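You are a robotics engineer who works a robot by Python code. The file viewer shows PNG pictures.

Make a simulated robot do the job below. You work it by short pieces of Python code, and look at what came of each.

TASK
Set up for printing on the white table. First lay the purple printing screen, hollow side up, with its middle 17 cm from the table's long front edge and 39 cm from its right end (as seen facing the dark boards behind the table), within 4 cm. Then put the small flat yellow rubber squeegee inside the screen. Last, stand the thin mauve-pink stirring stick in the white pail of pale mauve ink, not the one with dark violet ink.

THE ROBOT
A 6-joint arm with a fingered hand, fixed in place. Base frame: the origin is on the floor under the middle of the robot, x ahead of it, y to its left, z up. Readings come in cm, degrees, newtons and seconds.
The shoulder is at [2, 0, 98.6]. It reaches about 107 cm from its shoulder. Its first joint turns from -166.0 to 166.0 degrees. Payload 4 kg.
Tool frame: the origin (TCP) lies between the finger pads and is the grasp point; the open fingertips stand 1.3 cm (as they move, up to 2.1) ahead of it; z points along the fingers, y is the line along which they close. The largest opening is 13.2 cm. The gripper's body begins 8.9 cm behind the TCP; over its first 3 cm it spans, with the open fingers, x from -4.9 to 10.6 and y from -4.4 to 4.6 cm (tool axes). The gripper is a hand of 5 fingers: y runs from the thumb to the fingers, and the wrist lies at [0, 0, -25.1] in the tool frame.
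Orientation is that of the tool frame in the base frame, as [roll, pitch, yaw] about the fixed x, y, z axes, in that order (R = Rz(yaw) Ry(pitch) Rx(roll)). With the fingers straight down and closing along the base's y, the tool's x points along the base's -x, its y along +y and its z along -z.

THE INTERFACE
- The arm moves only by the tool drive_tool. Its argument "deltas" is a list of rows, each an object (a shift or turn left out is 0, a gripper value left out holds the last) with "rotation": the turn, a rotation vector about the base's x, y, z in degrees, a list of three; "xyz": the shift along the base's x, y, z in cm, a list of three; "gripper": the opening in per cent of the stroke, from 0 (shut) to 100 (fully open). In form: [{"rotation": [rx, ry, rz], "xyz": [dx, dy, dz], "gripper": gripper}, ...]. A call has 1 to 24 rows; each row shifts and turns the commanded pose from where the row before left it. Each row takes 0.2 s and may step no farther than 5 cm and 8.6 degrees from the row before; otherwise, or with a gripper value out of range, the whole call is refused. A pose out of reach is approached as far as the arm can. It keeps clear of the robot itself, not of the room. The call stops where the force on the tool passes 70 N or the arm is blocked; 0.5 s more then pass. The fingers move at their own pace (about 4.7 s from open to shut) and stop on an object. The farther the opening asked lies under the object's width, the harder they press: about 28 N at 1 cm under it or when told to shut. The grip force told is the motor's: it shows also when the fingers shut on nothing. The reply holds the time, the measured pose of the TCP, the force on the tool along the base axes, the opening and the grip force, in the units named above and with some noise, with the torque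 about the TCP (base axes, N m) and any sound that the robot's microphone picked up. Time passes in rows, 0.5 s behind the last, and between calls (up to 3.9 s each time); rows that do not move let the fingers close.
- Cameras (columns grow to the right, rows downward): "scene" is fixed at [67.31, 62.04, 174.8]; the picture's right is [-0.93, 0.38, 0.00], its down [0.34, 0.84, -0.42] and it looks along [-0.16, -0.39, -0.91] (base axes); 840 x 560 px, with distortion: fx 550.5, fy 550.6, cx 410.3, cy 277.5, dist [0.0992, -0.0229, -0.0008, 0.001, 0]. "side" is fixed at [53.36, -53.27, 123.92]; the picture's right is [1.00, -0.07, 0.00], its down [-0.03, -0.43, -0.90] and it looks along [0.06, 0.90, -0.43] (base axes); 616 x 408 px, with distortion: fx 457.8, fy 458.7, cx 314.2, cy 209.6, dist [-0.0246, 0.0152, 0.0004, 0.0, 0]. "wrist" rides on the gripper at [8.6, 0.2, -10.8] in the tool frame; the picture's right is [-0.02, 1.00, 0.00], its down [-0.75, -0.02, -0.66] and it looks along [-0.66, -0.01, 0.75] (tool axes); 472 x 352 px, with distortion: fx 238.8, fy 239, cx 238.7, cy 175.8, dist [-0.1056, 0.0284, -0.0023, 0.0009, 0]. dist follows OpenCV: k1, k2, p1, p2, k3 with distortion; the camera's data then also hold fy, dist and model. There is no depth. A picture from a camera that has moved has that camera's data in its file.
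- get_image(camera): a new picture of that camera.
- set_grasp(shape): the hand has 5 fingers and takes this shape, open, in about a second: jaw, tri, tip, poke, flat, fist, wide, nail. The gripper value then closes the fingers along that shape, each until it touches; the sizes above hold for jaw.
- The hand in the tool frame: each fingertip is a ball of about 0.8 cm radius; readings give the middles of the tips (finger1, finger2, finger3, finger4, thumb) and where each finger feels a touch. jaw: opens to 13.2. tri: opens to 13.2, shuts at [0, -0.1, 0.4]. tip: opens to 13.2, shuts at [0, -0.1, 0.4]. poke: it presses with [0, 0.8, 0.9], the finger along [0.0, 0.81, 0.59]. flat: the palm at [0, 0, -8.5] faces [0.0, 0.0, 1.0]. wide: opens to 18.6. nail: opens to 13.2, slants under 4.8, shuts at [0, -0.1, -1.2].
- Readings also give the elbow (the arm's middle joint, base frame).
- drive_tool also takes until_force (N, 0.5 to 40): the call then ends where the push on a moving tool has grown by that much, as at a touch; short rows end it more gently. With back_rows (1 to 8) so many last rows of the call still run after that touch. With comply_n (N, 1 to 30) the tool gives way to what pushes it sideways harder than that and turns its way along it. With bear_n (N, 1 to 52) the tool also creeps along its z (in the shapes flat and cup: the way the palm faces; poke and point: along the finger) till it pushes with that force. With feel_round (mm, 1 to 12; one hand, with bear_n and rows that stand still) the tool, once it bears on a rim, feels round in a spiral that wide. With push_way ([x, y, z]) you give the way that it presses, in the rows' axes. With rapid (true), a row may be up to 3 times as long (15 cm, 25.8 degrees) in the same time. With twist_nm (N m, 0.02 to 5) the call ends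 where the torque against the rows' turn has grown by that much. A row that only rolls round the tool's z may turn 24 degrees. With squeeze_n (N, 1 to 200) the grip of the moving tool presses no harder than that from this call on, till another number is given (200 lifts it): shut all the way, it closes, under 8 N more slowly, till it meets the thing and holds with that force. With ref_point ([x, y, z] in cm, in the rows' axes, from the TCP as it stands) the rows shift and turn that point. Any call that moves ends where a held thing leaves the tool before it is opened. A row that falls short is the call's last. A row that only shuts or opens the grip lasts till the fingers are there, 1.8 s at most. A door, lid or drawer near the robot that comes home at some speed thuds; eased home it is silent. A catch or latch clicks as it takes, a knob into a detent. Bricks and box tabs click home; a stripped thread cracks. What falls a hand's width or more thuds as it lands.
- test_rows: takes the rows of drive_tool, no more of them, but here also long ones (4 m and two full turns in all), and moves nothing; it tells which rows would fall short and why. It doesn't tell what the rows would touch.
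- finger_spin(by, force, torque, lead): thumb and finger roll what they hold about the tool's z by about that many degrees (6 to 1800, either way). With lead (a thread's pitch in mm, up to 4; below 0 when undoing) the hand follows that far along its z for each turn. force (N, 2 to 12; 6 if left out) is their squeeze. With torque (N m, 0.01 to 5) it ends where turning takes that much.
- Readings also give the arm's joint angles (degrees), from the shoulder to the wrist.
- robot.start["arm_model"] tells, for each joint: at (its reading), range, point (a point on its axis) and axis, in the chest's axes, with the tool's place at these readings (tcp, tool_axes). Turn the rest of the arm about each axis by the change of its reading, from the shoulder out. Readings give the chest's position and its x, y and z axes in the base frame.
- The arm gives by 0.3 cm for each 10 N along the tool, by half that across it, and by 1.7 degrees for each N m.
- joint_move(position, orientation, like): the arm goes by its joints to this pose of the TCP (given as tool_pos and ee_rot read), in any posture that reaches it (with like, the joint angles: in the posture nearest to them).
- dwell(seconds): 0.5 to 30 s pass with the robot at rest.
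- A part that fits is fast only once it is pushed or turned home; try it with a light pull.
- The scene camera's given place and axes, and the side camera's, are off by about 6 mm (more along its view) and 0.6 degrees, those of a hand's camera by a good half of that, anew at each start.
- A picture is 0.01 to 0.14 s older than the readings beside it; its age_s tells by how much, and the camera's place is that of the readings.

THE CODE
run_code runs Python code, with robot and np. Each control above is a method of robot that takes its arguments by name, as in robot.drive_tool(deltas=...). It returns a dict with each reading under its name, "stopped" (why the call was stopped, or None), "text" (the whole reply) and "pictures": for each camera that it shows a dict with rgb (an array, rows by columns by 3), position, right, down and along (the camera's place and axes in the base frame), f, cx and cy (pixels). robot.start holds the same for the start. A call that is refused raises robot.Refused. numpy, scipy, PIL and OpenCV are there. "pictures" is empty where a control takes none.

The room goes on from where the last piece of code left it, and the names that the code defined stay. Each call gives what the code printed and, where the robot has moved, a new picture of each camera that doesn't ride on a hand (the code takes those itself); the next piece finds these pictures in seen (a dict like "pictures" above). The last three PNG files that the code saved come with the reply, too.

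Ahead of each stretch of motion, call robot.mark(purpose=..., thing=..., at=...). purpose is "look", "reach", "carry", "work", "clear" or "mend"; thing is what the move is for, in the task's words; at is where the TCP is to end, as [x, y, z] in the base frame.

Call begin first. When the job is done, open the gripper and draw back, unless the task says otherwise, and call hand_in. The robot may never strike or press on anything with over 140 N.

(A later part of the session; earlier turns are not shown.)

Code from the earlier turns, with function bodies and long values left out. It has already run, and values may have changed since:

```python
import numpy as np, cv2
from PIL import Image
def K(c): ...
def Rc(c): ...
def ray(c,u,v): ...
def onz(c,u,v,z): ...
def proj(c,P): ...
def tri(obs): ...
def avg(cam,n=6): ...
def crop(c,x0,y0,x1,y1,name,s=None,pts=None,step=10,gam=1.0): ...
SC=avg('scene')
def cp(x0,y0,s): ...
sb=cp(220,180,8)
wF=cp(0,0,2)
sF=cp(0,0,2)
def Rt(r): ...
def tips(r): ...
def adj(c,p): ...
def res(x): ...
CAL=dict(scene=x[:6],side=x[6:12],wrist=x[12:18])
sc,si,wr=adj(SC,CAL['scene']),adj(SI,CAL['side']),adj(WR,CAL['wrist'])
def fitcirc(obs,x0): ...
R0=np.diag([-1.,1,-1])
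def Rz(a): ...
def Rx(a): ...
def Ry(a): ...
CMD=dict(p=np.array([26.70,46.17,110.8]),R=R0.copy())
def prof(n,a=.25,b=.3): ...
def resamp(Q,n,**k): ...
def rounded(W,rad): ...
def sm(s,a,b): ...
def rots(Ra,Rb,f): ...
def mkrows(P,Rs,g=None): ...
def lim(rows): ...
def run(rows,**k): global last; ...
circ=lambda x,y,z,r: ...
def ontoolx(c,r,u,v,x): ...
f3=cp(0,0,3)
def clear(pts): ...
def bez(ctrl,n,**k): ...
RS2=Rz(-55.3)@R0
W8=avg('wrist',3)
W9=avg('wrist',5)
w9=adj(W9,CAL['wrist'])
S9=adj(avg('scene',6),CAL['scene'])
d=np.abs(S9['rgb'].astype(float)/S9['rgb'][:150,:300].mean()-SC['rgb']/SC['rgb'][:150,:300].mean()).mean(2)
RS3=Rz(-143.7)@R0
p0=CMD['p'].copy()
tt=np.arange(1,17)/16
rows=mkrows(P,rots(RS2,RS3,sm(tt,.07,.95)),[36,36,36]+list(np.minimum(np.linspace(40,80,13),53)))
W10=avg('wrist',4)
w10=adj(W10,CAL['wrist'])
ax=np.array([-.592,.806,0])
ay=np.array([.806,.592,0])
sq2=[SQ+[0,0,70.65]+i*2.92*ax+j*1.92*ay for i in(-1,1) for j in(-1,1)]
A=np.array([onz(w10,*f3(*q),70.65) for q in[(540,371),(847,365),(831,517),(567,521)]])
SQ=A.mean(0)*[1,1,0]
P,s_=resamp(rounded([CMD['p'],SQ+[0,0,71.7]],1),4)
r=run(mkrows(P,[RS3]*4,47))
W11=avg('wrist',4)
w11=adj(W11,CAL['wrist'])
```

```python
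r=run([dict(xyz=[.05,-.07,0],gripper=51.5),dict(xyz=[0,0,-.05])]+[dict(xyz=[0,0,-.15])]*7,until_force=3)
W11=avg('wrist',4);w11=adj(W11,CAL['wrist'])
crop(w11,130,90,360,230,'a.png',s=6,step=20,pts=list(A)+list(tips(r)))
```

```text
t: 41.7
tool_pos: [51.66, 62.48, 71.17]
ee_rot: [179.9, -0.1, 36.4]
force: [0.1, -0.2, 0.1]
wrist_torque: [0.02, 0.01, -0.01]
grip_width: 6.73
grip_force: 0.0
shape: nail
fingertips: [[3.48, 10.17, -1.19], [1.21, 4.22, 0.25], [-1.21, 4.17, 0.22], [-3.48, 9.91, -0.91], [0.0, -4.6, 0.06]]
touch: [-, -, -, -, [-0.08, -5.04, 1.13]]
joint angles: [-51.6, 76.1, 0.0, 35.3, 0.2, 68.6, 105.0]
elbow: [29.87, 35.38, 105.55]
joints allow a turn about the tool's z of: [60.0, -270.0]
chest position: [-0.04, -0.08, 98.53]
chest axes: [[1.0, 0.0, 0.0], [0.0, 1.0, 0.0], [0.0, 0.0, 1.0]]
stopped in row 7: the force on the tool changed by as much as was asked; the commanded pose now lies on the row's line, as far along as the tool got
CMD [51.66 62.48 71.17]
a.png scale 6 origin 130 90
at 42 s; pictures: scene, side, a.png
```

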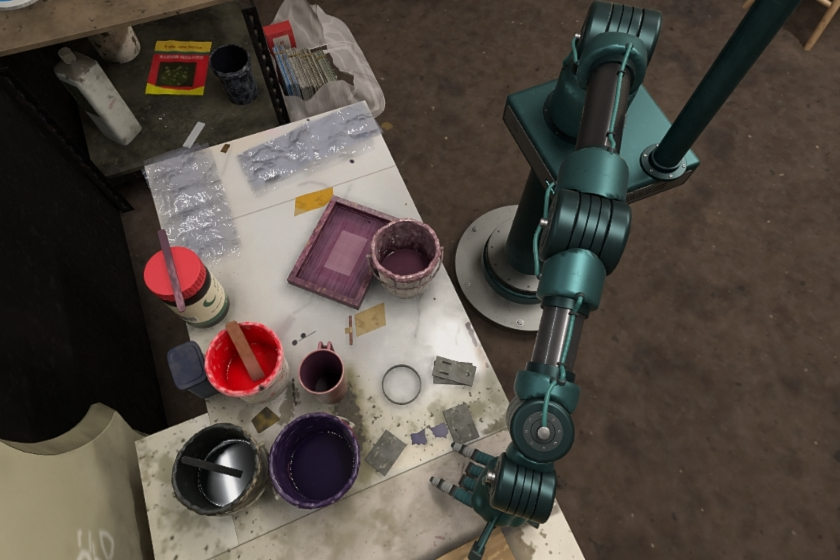

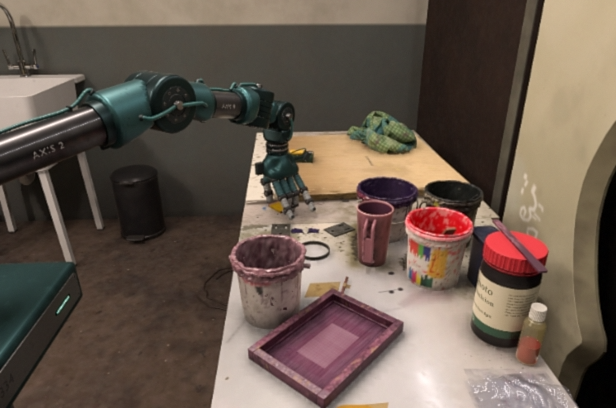

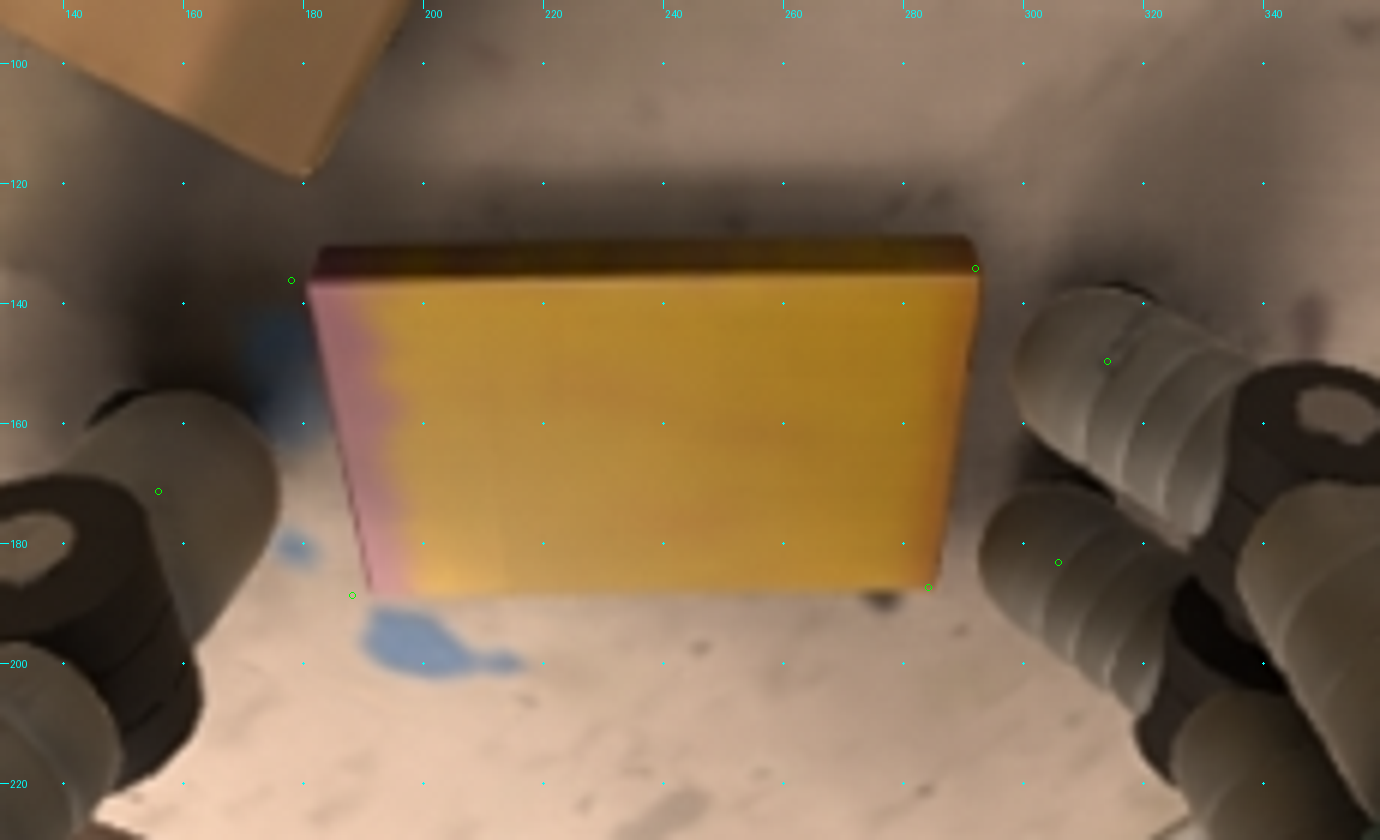

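```python
CMD['p']=np.array([51.76,62.50,71.25]);CMD['R']=RS3
r=run([dict(xyz=[0,0,-.15],gripper=0),dict(xyz=[0,0,-.12]),dict(xyz=[0,0,-.08]),{},{},{}],squeeze_n=6)
W11=avg('wrist',4);w11=adj(W11,CAL['wrist'])
crop(w11,130,90,360,230,'a.png',s=6,step=20,pts=list(A)+list(tips(r)))
```

```text
t: 43.3
tool_pos: [51.87, 62.49, 70.79]
ee_rot: [179.9, -0.1, 36.4]
force: [0.0, -0.8, 0.5]
mean force: [-0.36, 0.22, -0.14]
wrist_torque: [-0.03, -0.01, -0.02]
grip_width: 3.16
grip_force: 0.0
shape: nail
fingertips: [[3.48, 10.17, -1.19], [1.19, 2.08, -1.1], [-1.23, 2.05, -1.03], [-3.48, 9.91, -0.91], [0.06, -3.05, -1.37]]
joint angles: [-51.5, 76.5, 0.0, 35.0, 0.3, 68.5, 104.9]
elbow: [30.22, 35.46, 105.31]
joints allow a turn about the tool's z of: [60.0, -270.0]
chest position: [-0.04, -0.08, 98.53]
chest axes: [[1.0, 0.0, 0.0], [0.0, 1.0, 0.0], [0.0, 0.0, 1.0]]
CMD [51.76 62.5  70.9 ]
a.png scale 6 origin 130 90
at 44 s; pictures: scene, side, a.png
```

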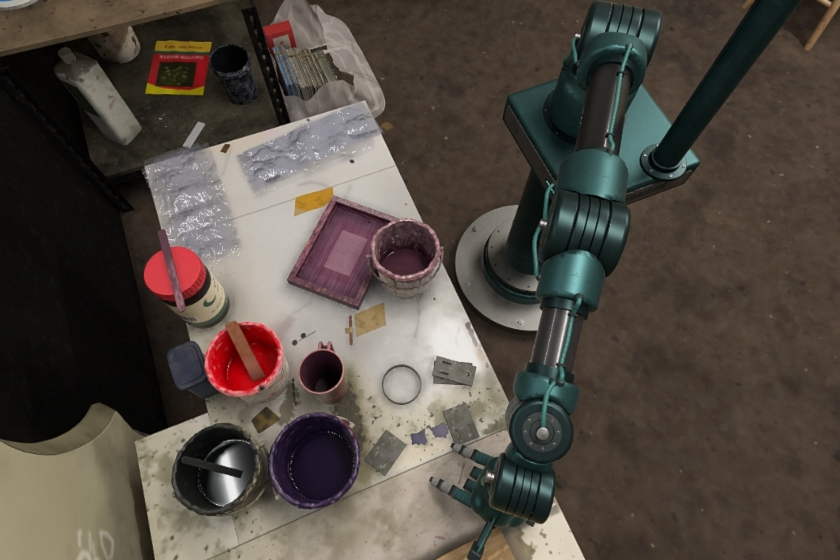

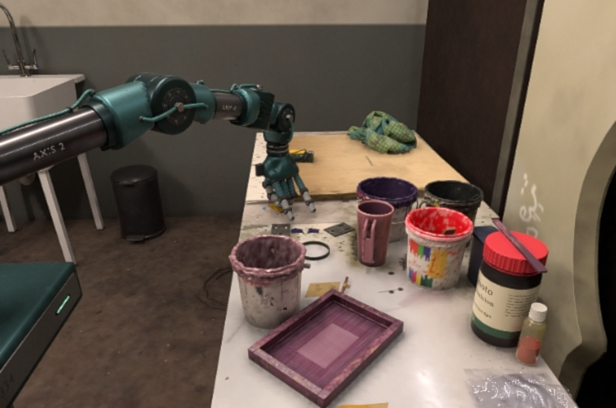

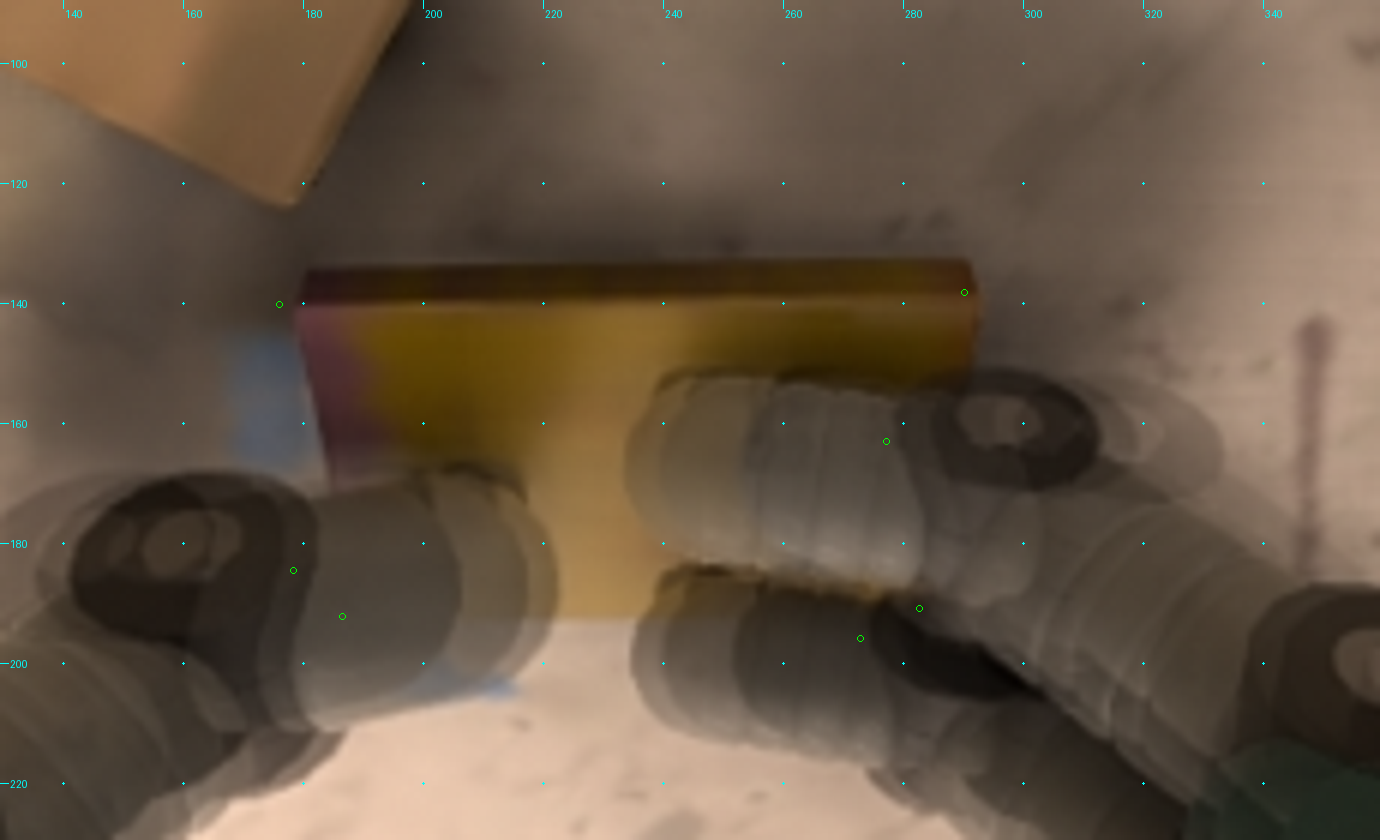

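```python
robot.mark(purpose='mend',thing='yellow rubber squeegee',at=[51.8,62.45,71.4])
r=run([dict(xyz=[0,0,.6],gripper=30),dict(xyz=[0,0,1.1]),dict(xyz=[0,0,.6])])
r=robot.set_grasp(shape='jaw');print(r['text'])
P,s_=resamp(rounded([CMD['p'],[51.82,62.42,72.0]],1),11)
r=run(mkrows(P,[RS3]*11,53))
W11=avg('wrist',4);w11=adj(W11,CAL['wrist'])
crop(w11,100,60,400,250,'a.png',s=4,step=20,pts=list(A)+list(tips(r)))
```

```text
t: 45.4
tool_pos: [51.79, 62.5, 73.29]
ee_rot: [179.9, -0.1, 36.4]
force: [0.3, -0.4, -0.2]
wrist_torque: [-0.02, -0.01, -0.02]
grip_width: 3.66
grip_force: 0.1
shape: nail
fingertips: [[3.48, 10.17, -1.19], [1.2, 2.83, -1.07], [-1.17, 2.8, -0.93], [-3.48, 9.91, -0.91], [-0.03, -2.89, -1.27]]
joint angles: [-51.5, 74.6, 0.0, 35.3, 0.3, 70.0, 104.8]
elbow: [29.72, 35.26, 106.59]
joints allow a turn about the tool's z of: [60.0, -270.0]
chest position: [-0.04, -0.08, 98.53]
chest axes: [[1.0, 0.0, 0.0], [0.0, 1.0, 0.0], [0.0, 0.0, 1.0]]
CMD [51.76 62.5  73.2 ]
t: 46.3
tool_pos: [51.78, 62.5, 73.27]
ee_rot: [179.9, -0.1, 36.4]
force: [0.3, 0.7, -0.6]
wrist_torque: [-0.03, 0.01, -0.01]
grip_width: 12.96
grip_force: 0.0
shape: jaw
fingertips: [[3.46, 7.5, 0.51], [1.2, 6.96, 0.63], [-1.17, 6.99, 0.63], [-3.54, 7.68, 0.52], [-0.05, -7.32, 0.23]]
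joint angles: [-51.5, 74.6, 0.0, 35.3, 0.3, 70.0, 104.9]
elbow: [29.94, 35.26, 106.83]
chest position: [-0.04, -0.08, 98.53]
chest axes: [[1.0, 0.0, 0.0], [0.0, 1.0, 0.0], [0.0, 0.0, 1.0]]
t: 50.6
tool_pos: [51.82, 62.37, 71.88]
ee_rot: [179.9, -0.1, 36.4]
force: [0.2, 0.9, -0.7]
wrist_torque: [-0.01, 0.0, 0.02]
grip_width: 7.14
grip_force: 0.1
shape: jaw
fingertips: [[3.5, 4.26, 0.51], [1.25, 4.28, 0.43], [-1.15, 4.28, 0.49], [-3.37, 4.32, 0.49], [0.08, -4.56, 0.33]]
joint angles: [-51.5, 75.5, 0.0, 35.5, 0.3, 69.1, 104.8]
elbow: [30.03, 34.89, 106.13]
joints allow a turn about the tool's z of: [60.0, -270.0]
chest position: [-0.04, -0.08, 98.53]
chest axes: [[1.0, 0.0, 0.0], [0.0, 1.0, 0.0], [0.0, 0.0, 1.0]]
CMD [51.82 62.42 72.  ]
a.png scale 4 origin 100 60
at 51 s; pictures: scene, side, a.png
```

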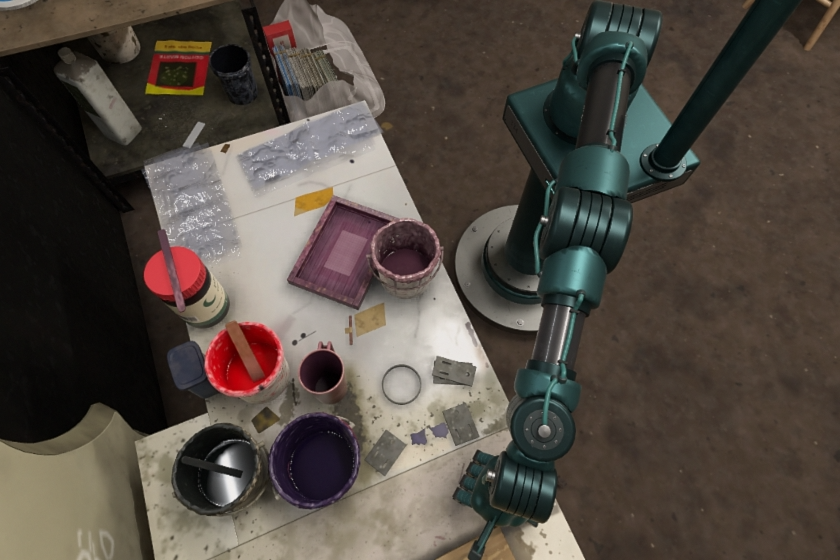

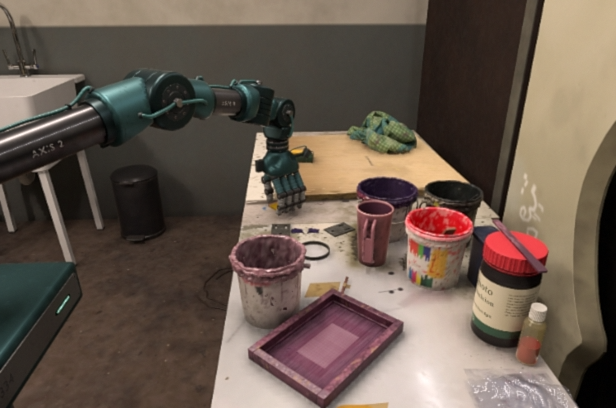

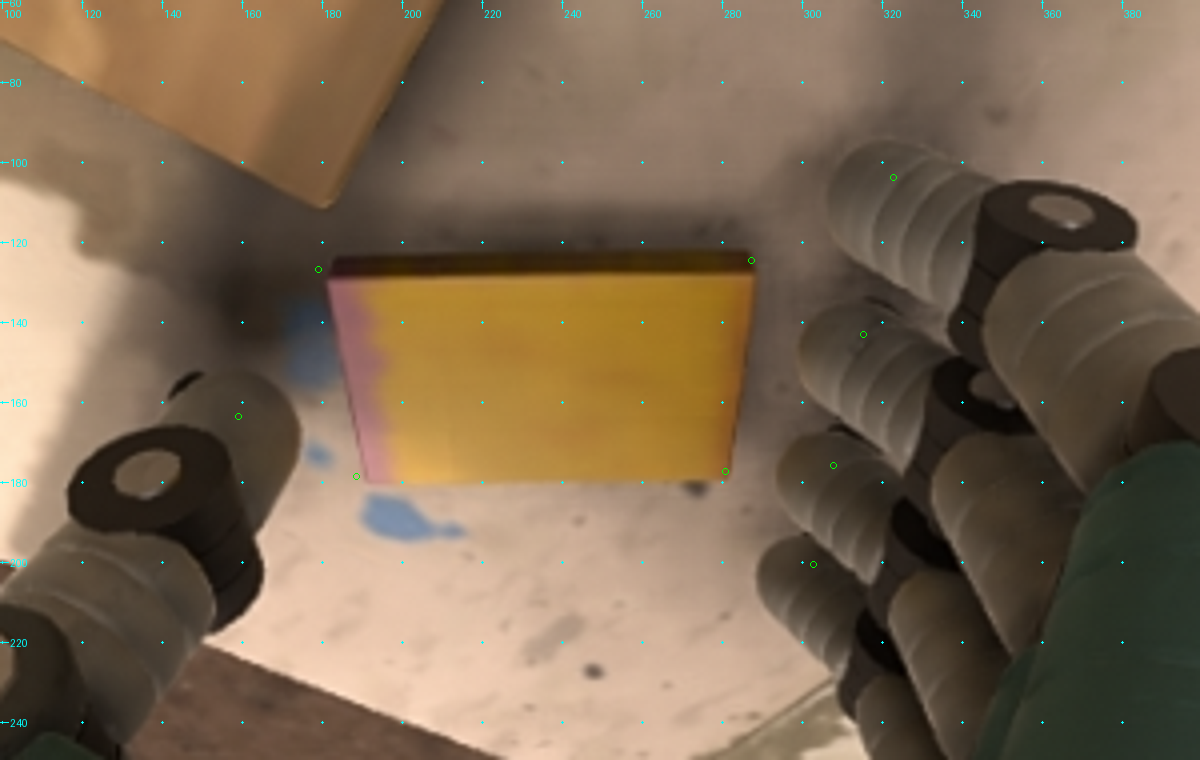

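```python
robot.mark(purpose='reach',thing='yellow rubber squeegee',at=[51.82,62.42,71.35])
r=run([dict(xyz=[0,0,-.15])]*7,until_force=3)
r=run([dict(gripper=36),{},{},{}],squeeze_n=6,bear_n=3)
W11=avg('wrist',3);w11=adj(W11,CAL['wrist'])
crop(w11,100,60,400,250,'a.png',s=4,step=20,pts=list(A)+list(tips(r)))
```

```text
t: 52.4
tool_pos: [51.93, 62.41, 71.51]
ee_rot: [179.8, 0.0, 36.4]
force: [0.7, 0.5, 0.8]
wrist_torque: [-0.06, -0.02, 0.02]
grip_width: 7.14
grip_force: 0.0
shape: jaw
fingertips: [[3.5, 4.26, 0.51], [1.25, 4.28, 0.43], [-1.15, 4.28, 0.49], [-3.37, 4.32, 0.49], [0.08, -4.56, 0.33]]
touch: [-, -, -, [-3.5, 4.38, 1.38], -]
joint angles: [-51.5, 76.0, 0.0, 35.0, 0.5, 69.0, 104.7]
elbow: [29.9, 35.39, 105.77]
joints allow a turn about the tool's z of: [60.0, -270.0]
chest position: [-0.04, -0.08, 98.53]
chest axes: [[1.0, 0.0, 0.0], [0.0, 1.0, 0.0], [0.0, 0.0, 1.0]]
stopped in row 6: the force on the tool changed by as much as was asked; the commanded pose now lies on the row's line, as far along as the tool got
CMD [51.93 62.41 71.51]
t: 54.4
tool_pos: [51.93, 62.42, 71.54]
ee_rot: [179.8, -0.2, 36.3]
force: [-0.7, -0.2, 2.5]
mean force: [-0.41, 0.25, 3.29]
wrist_torque: [-0.06, -0.04, -0.01]
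grip_width: 5.26
grip_force: 5.1
shape: jaw
fingertips: [[3.52, 3.14, 0.53], [1.24, 3.41, 0.6], [-1.25, 3.52, 0.57], [-3.54, 3.2, 0.45], [-0.04, -3.77, 0.29]]
touch: [-, [0.99, 3.1, 1.03], [-1.25, 3.17, 0.98], -, [0.0, -3.13, 0.79]]
joint angles: [-51.6, 76.0, 0.0, 35.0, 0.7, 69.0, 104.5]
elbow: [30.43, 35.17, 105.82]
joints allow a turn about the tool's z of: [60.0, -270.0]
chest position: [-0.04, -0.08, 98.53]
chest axes: [[1.0, 0.0, 0.0], [0.0, 1.0, 0.0], [0.0, 0.0, 1.0]]
CMD [51.93 62.42 71.54]
a.png scale 4 origin 100 60
at 54 s; pictures: scene, side, a.png
```

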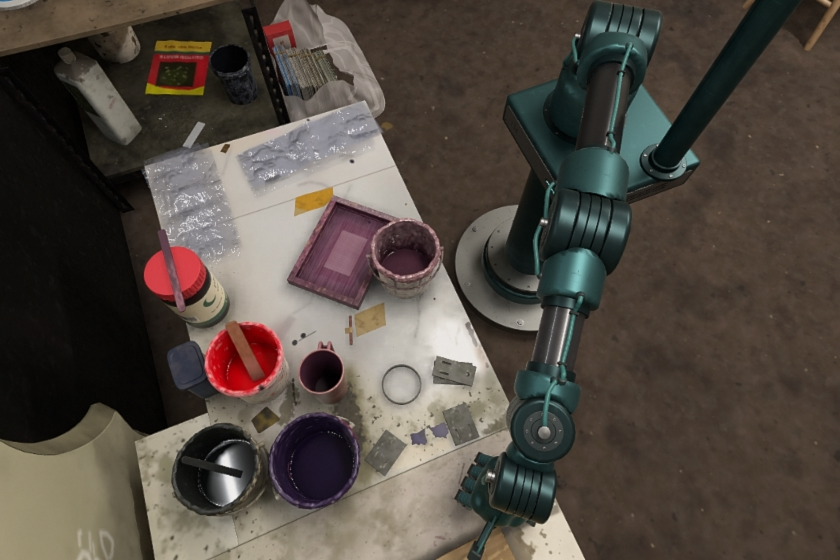

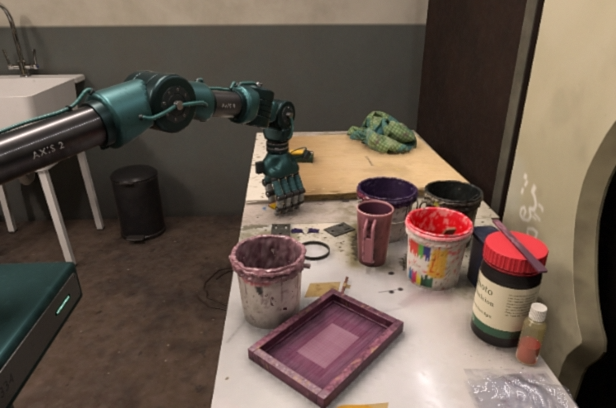

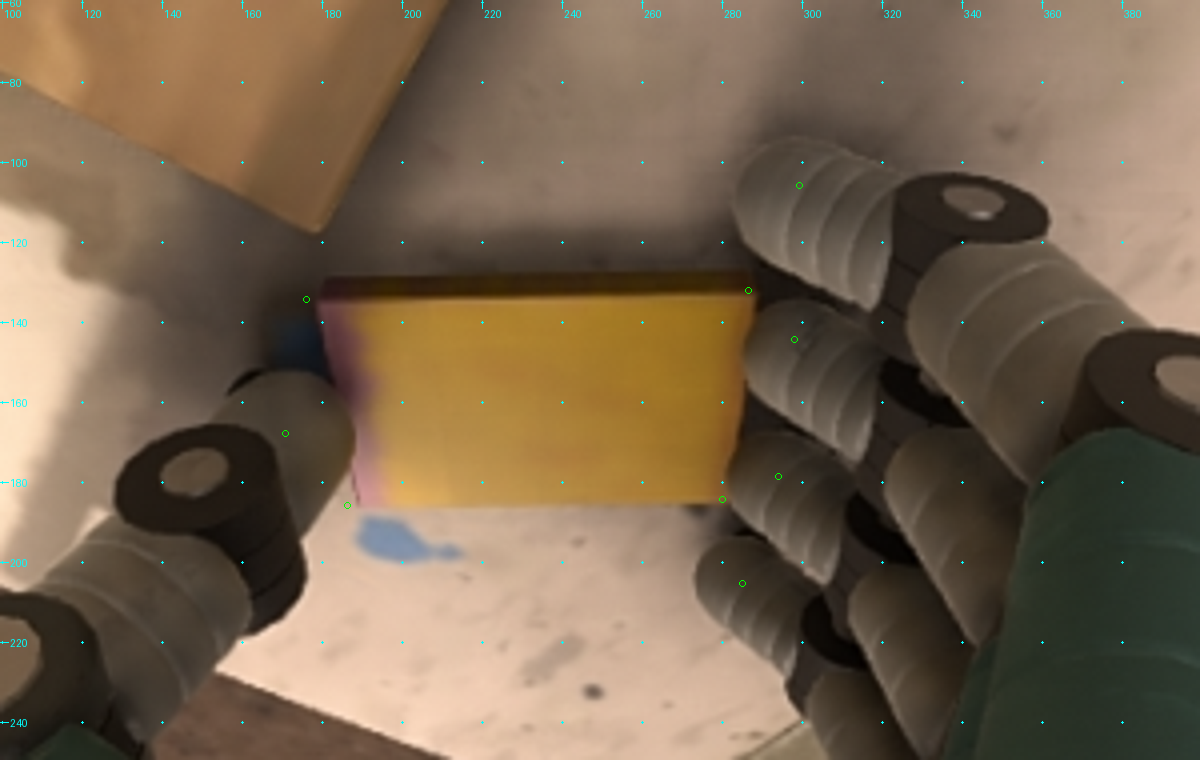

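```python
robot.mark(purpose='carry',thing='yellow rubber squeegee',at=[60.5,6.0,71.6])
CMD['p']=np.array([51.85,62.42,71.5]);CMD['R']=RS3
r=run([dict(xyz=[0,0,.4])]+[dict(xyz=[0,0,.8])]*3)
W12=avg('wrist',6);w12=adj(W12,CAL['wrist'])
crop(w12,100,60,400,250,'a.png',s=4,step=20)
crop(adj(avg('side',4),CAL['side']),240,160,340,240,'b.png',s=10)
```

```text
t: 55.5
tool_pos: [51.76, 62.56, 73.86]
ee_rot: [179.9, -0.1, 36.4]
force: [0.2, 0.8, 0.0]
wrist_torque: [0.01, 0.0, -0.02]
grip_width: 4.7
grip_force: 0.0
shape: jaw
fingertips: [[3.52, 3.14, 0.53], [1.22, 3.16, 0.52], [-1.21, 3.23, 0.48], [-3.54, 3.2, 0.45], [-0.02, -3.3, 0.29]]
joint angles: [-51.5, 74.1, 0.0, 35.4, 0.3, 70.5, 104.8]
elbow: [29.78, 34.9, 107.24]
joints allow a turn about the tool's z of: [60.0, -270.0]
chest position: [-0.04, -0.08, 98.53]
chest axes: [[1.0, 0.0, 0.0], [0.0, 1.0, 0.0], [0.0, 0.0, 1.0]]
stopped in row 4: the held thing left the tool; the commanded pose is now the measured one
CMD [51.76 62.56 73.86]
a.png scale 4 origin 100 60
b.png scale 10 origin 240 160
at 56 s; pictures: scene, side, a.png, b.png
```

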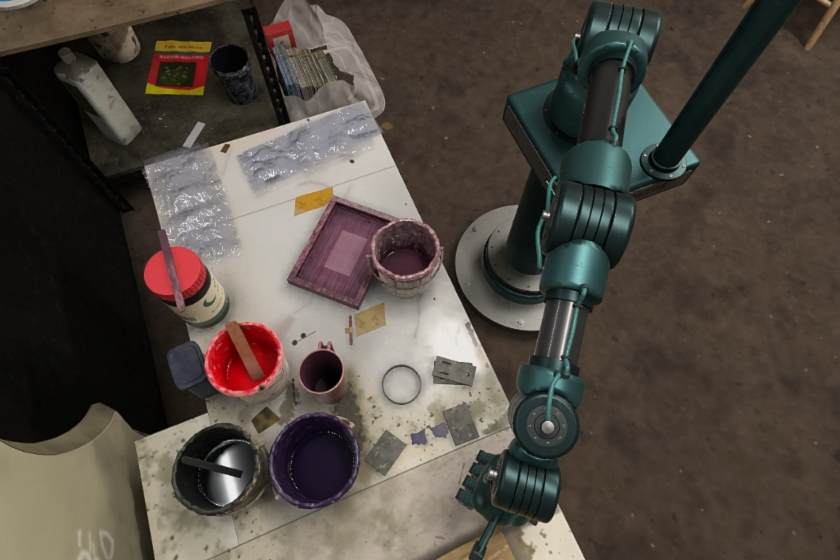

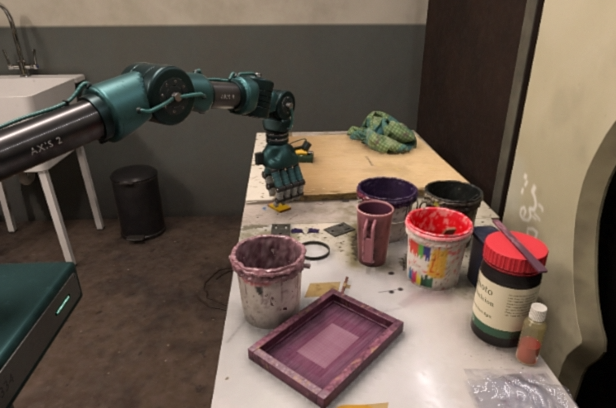

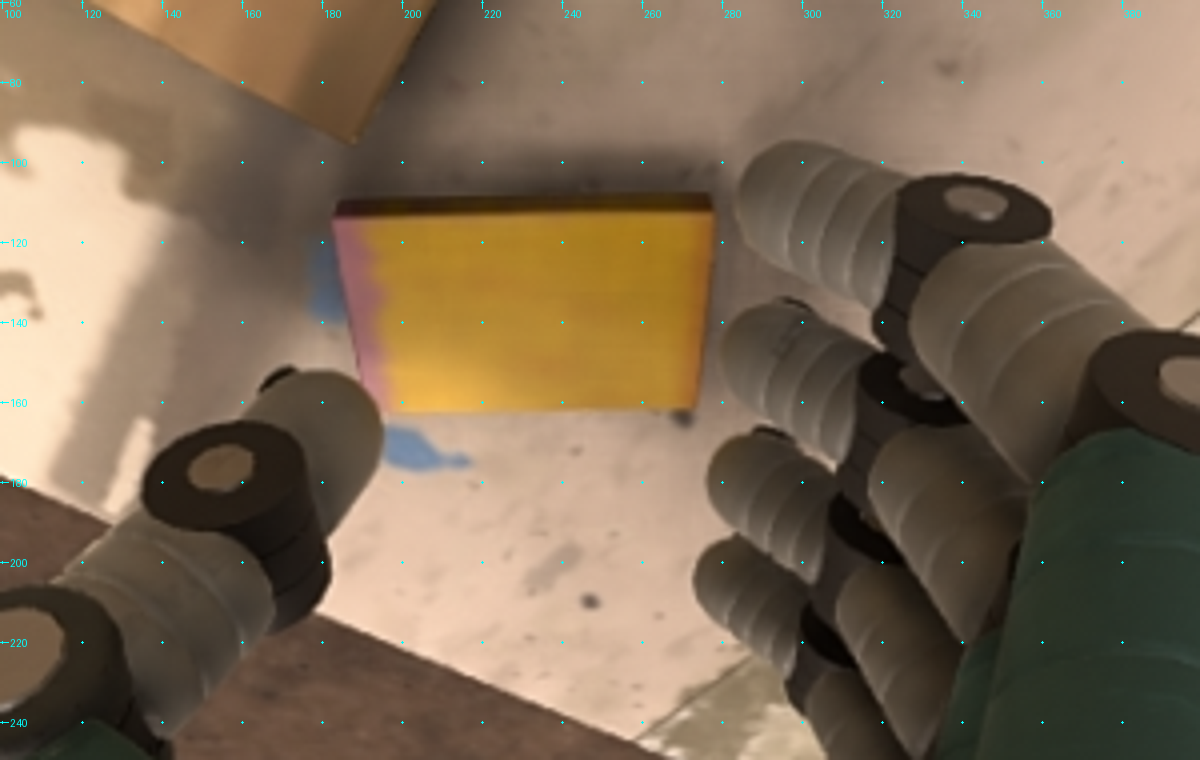

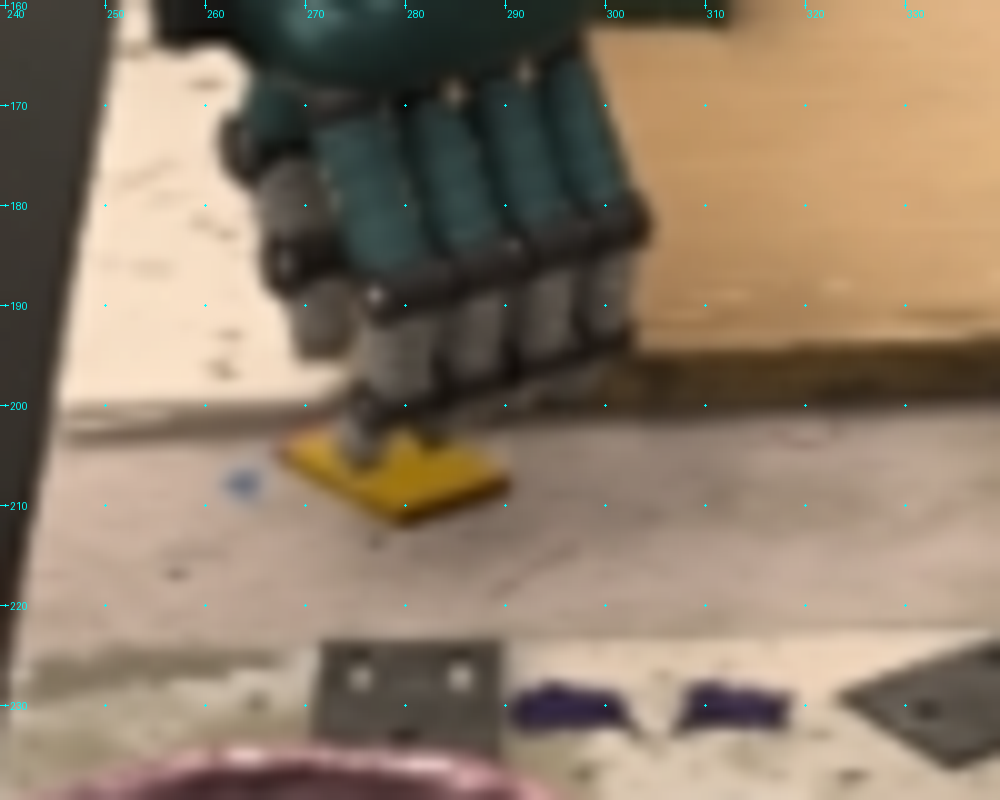

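```python
A=np.array([onz(w12,*cp(100,60,4)(*q),70.7) for q in[(333,217),(715,210),(698,408),(366,412)]]);print(A.mean(0))
robot.mark(purpose='mend',thing='yellow rubber squeegee',at=[53.5,59.0,71.6])
p0=CMD['p'].copy();p1=np.array([51.85,62.42,71.6])
f=np.array([0,.05,.15,.32,.55,.78,.93,1])
rows=mkrows(p0+f[:,None]*(p1-p0),[RS3]*8,50)+[dict(gripper=40),{}]
r=run(rows,squeeze_n=3)
if not r['stopped'] and np.linalg.norm(r['force'])<8:
    P,s_=resamp(rounded([CMD['p'],[53.5,59.0,71.6]],1),10)
    r=run(mkrows(P,rots(RS3,Rz(-178.7)@R0,sm(s_,.12,1))),until_force=15)
W12=avg('wrist',3);w12=adj(W12,CAL['wrist'])
crop(w12,0,0,472,352,'a.png',s=3,step=20)
```

```text
[51.47174609 62.63142592 70.7       ]
t: 58.4
tool_pos: [51.95, 62.47, 71.84]
ee_rot: [179.9, -0.1, 36.4]
force: [0.6, -0.9, 0.9]
mean force: [0.17, 0.23, -0.04]
wrist_torque: [0.03, 0.0, -0.01]
grip_width: 5.37
grip_force: 0.0
shape: jaw
fingertips: [[3.56, 3.55, 0.5], [1.25, 3.54, 0.53], [-1.19, 3.46, 0.5], [-3.48, 3.47, 0.52], [0.02, -3.58, 0.27]]
joint angles: [-51.4, 75.8, 0.0, 35.0, 0.3, 69.2, 104.8]
elbow: [30.14, 35.2, 105.65]
joints allow a turn about the tool's z of: [60.0, -270.0]
chest position: [-0.04, -0.08, 98.53]
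chest axes: [[1.0, 0.0, 0.0], [0.0, 1.0, 0.0], [0.0, 0.0, 1.0]]
CMD [51.85 62.42 71.6 ]
t: 60.8
tool_pos: [53.46, 58.96, 71.71]
ee_rot: [-180.0, 0.1, 1.0]
force: [-0.1, 0.2, 1.1]
wrist_torque: [0.03, 0.02, 0.03]
grip_width: 5.33
grip_force: 0.1
shape: jaw
fingertips: [[3.56, 3.55, 0.5], [1.25, 3.54, 0.53], [-1.19, 3.46, 0.5], [-3.48, 3.47, 0.52], [-0.05, -3.74, 0.37]]
touch: [-, -, [-1.21, 2.92, 1.06], -, [0.0, -3.08, 1.04]]
joint angles: [-48.7, 71.7, 0.0, 44.5, -0.3, 63.8, 137.9]
elbow: [31.34, 33.26, 108.94]
joints allow a turn about the tool's z of: [30.0, -310.0]
chest position: [-0.04, -0.08, 98.53]
chest axes: [[1.0, 0.0, 0.0], [0.0, 1.0, 0.0], [0.0, 0.0, 1.0]]
CMD [53.5 59.  71.6]
a.png scale 3 origin 0 0
at 61 s; pictures: scene, side, a.png
```

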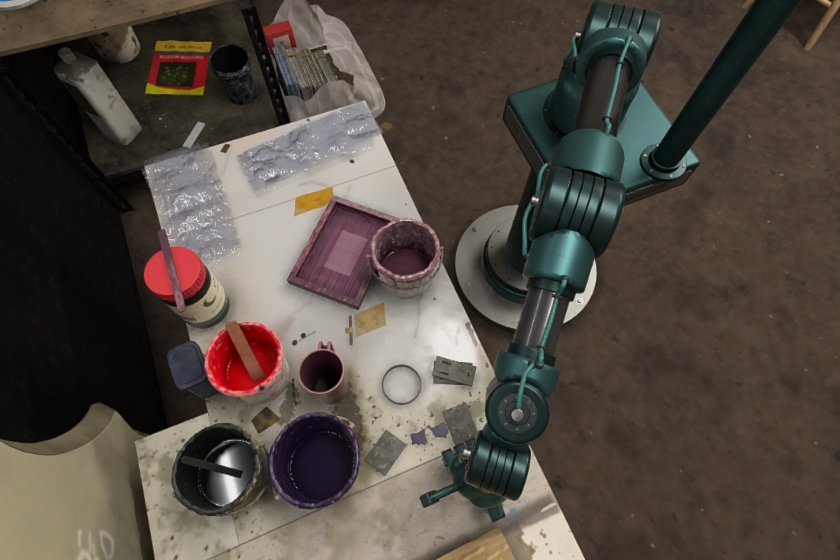

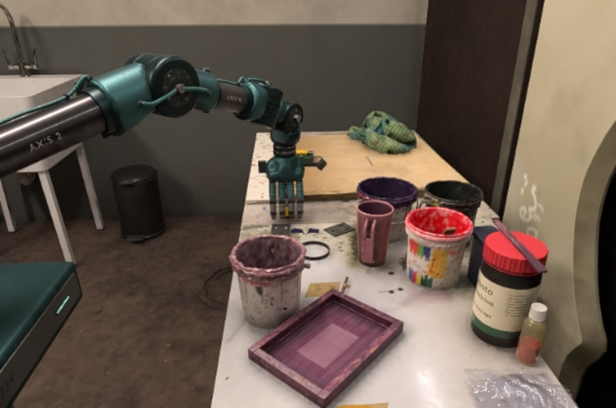

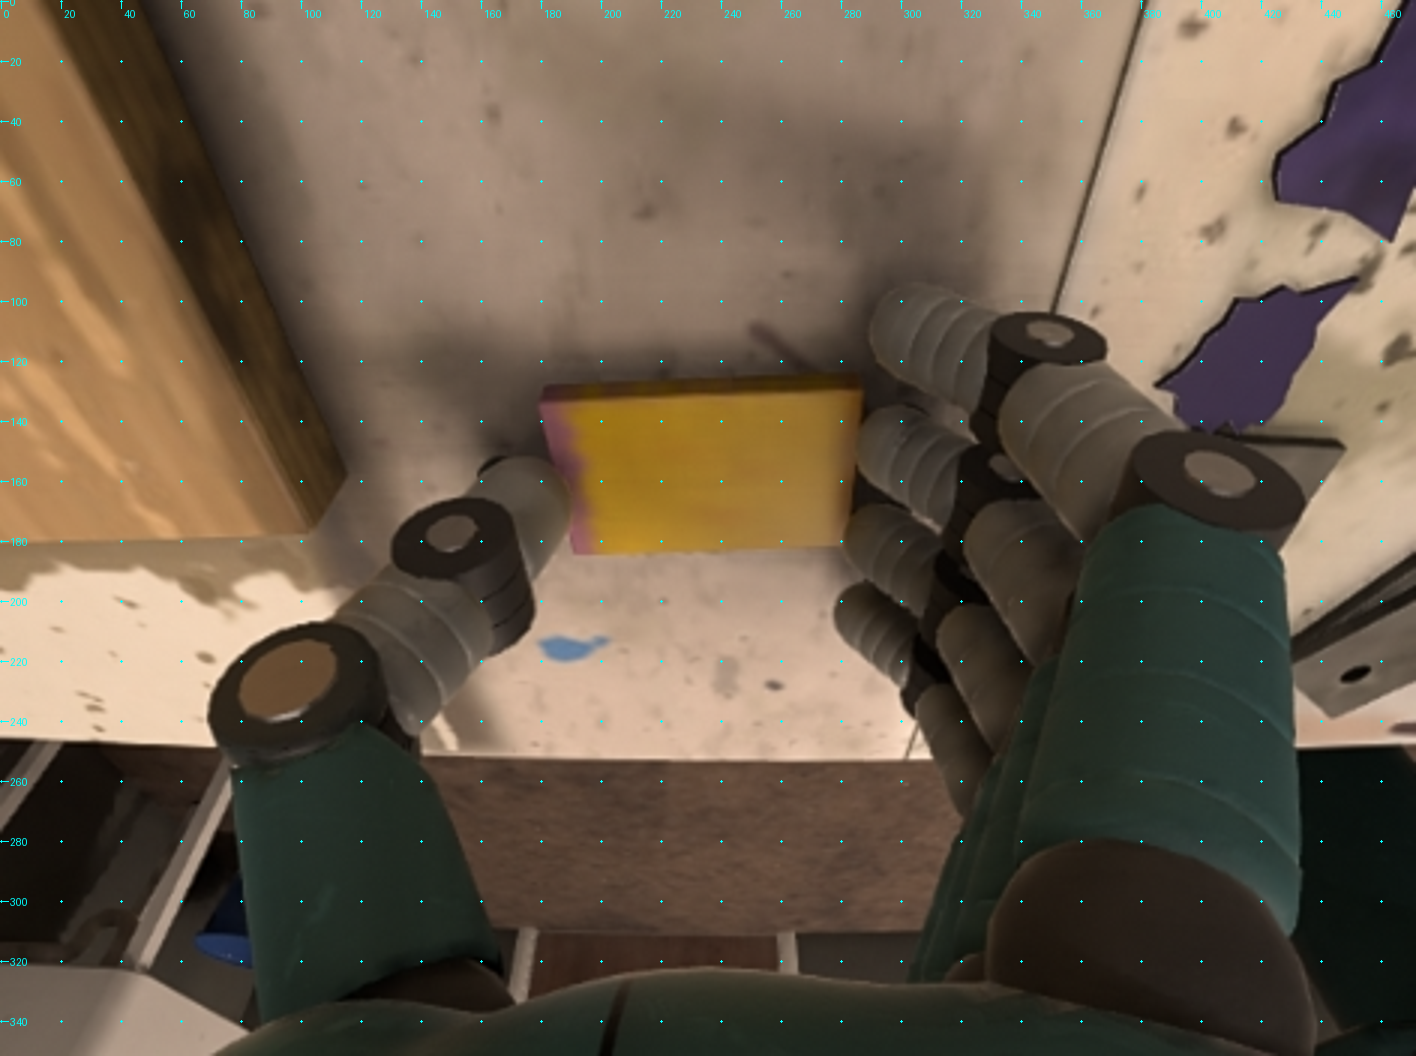

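```python
A=np.array([onz(w12,*f3(*q),70.72) for q in[(539,403),(865,388),(848,545),(574,555)]]);print(A.round(2),A.mean(0),[np.linalg.norm(A[i]-A[i-1]).round(2) for i in range(4)],[np.degrees(np.arctan2(*(A[i]-A[i-1])[1::-1])).round(1) for i in range(4)])
SQ=A.mean(0)*[1,1,0]
psi=np.degrees(np.arctan2(*((A[1]-A[0])+(A[2]-A[3]))[1::-1]));print(psi)
RS4=Rz(psi)@R0
robot.mark(purpose='reach',thing='yellow rubber squeegee',at=[float(SQ[0]),float(SQ[1]),69.85])
p0=CMD['p'].copy()
f=np.array([0,.12,.35,.65,.88,1])
r=run(mkrows(p0+f[:,None]*[0,0,3.4],rots(CMD['R'],RS4,[0,0,.02,.08,.15,.2]),[47,50,54,58,62,66]))
r=robot.set_grasp(shape='nail')
n=18;tt=np.arange(1,n+1)/n;p0=CMD['p'].copy()
P=p0+sm(tt,.35,1)[:,None]*(SQ+[0,0,71.2]-p0)
rows=mkrows(P,rots(CMD['R'],RS4,sm(tt,0,.75)),np.maximum(np.linspace(94,14,n),36));print(lim(rows))
r=run(rows,squeeze_n=200)
W13=avg('wrist',4);w13=adj(W13,CAL['wrist'])
crop(w13,0,0,472,352,'a.png',s=3,step=20,pts=list(A)+list(tips(r)))
```

```text
[[55.2  62.14 70.72]
 [55.52 56.14 70.72]
 [51.66 55.99 70.72]
 [51.33 61.98 70.72]] [53.42722725 59.06001434 70.72      ] [np.float64(3.87), np.float64(6.01), np.float64(3.87), np.float64(6.0)] [np.float64(2.3), np.float64(-86.9), np.float64(-177.7), np.float64(93.1)]
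-86.89578203575378
t: 62.9
tool_pos: [53.47, 59.06, 75.07]
ee_rot: [-179.8, -0.1, 19.7]
force: [0.8, -0.9, -0.5]
wrist_torque: [0.0, 0.04, -0.01]
grip_width: 8.31
grip_force: 0.0
shape: jaw
fingertips: [[3.58, 5.1, 0.51], [1.13, 5.1, 0.51], [-1.13, 5.09, 0.5], [-3.55, 5.1, 0.54], [0.01, -5.31, 0.28]]
joint angles: [-48.8, 69.2, 0.0, 44.6, -0.3, 66.1, 119.4]
elbow: [30.83, 33.02, 111.08]
joints allow a turn about the tool's z of: [50.0, -290.0]
chest position: [-0.04, -0.08, 98.53]
chest axes: [[1.0, 0.0, 0.0], [0.0, 1.0, 0.0], [0.0, 0.0, 1.0]]
CMD [53.5 59.  75. ]
(18, np.float64(0.4), np.float64(6.79))
t: 67.7
tool_pos: [53.33, 58.84, 71.31]
ee_rot: [-179.8, 0.1, 92.9]
force: [0.2, -0.5, 0.2]
wrist_torque: [0.0, -0.02, 0.01]
grip_width: 4.83
grip_force: 0.1
shape: nail
fingertips: [[3.53, 10.35, -1.38], [1.21, 3.25, -1.07], [-1.22, 3.14, -1.05], [-3.48, 10.27, -1.33], [-0.04, -3.39, -1.31]]
joint angles: [-48.9, 72.1, 0.0, 44.4, -0.2, 63.8, 46.1]
elbow: [31.39, 33.25, 108.8]
joints allow a turn about the tool's z of: [120.0, -210.0]
chest position: [-0.04, -0.08, 98.53]
chest axes: [[1.0, 0.0, 0.0], [0.0, 1.0, 0.0], [0.0, 0.0, 1.0]]
CMD [53.43 59.06 71.2 ]
a.png scale 3 origin 0 0
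at 68 s; pictures: scene, side, a.png
```

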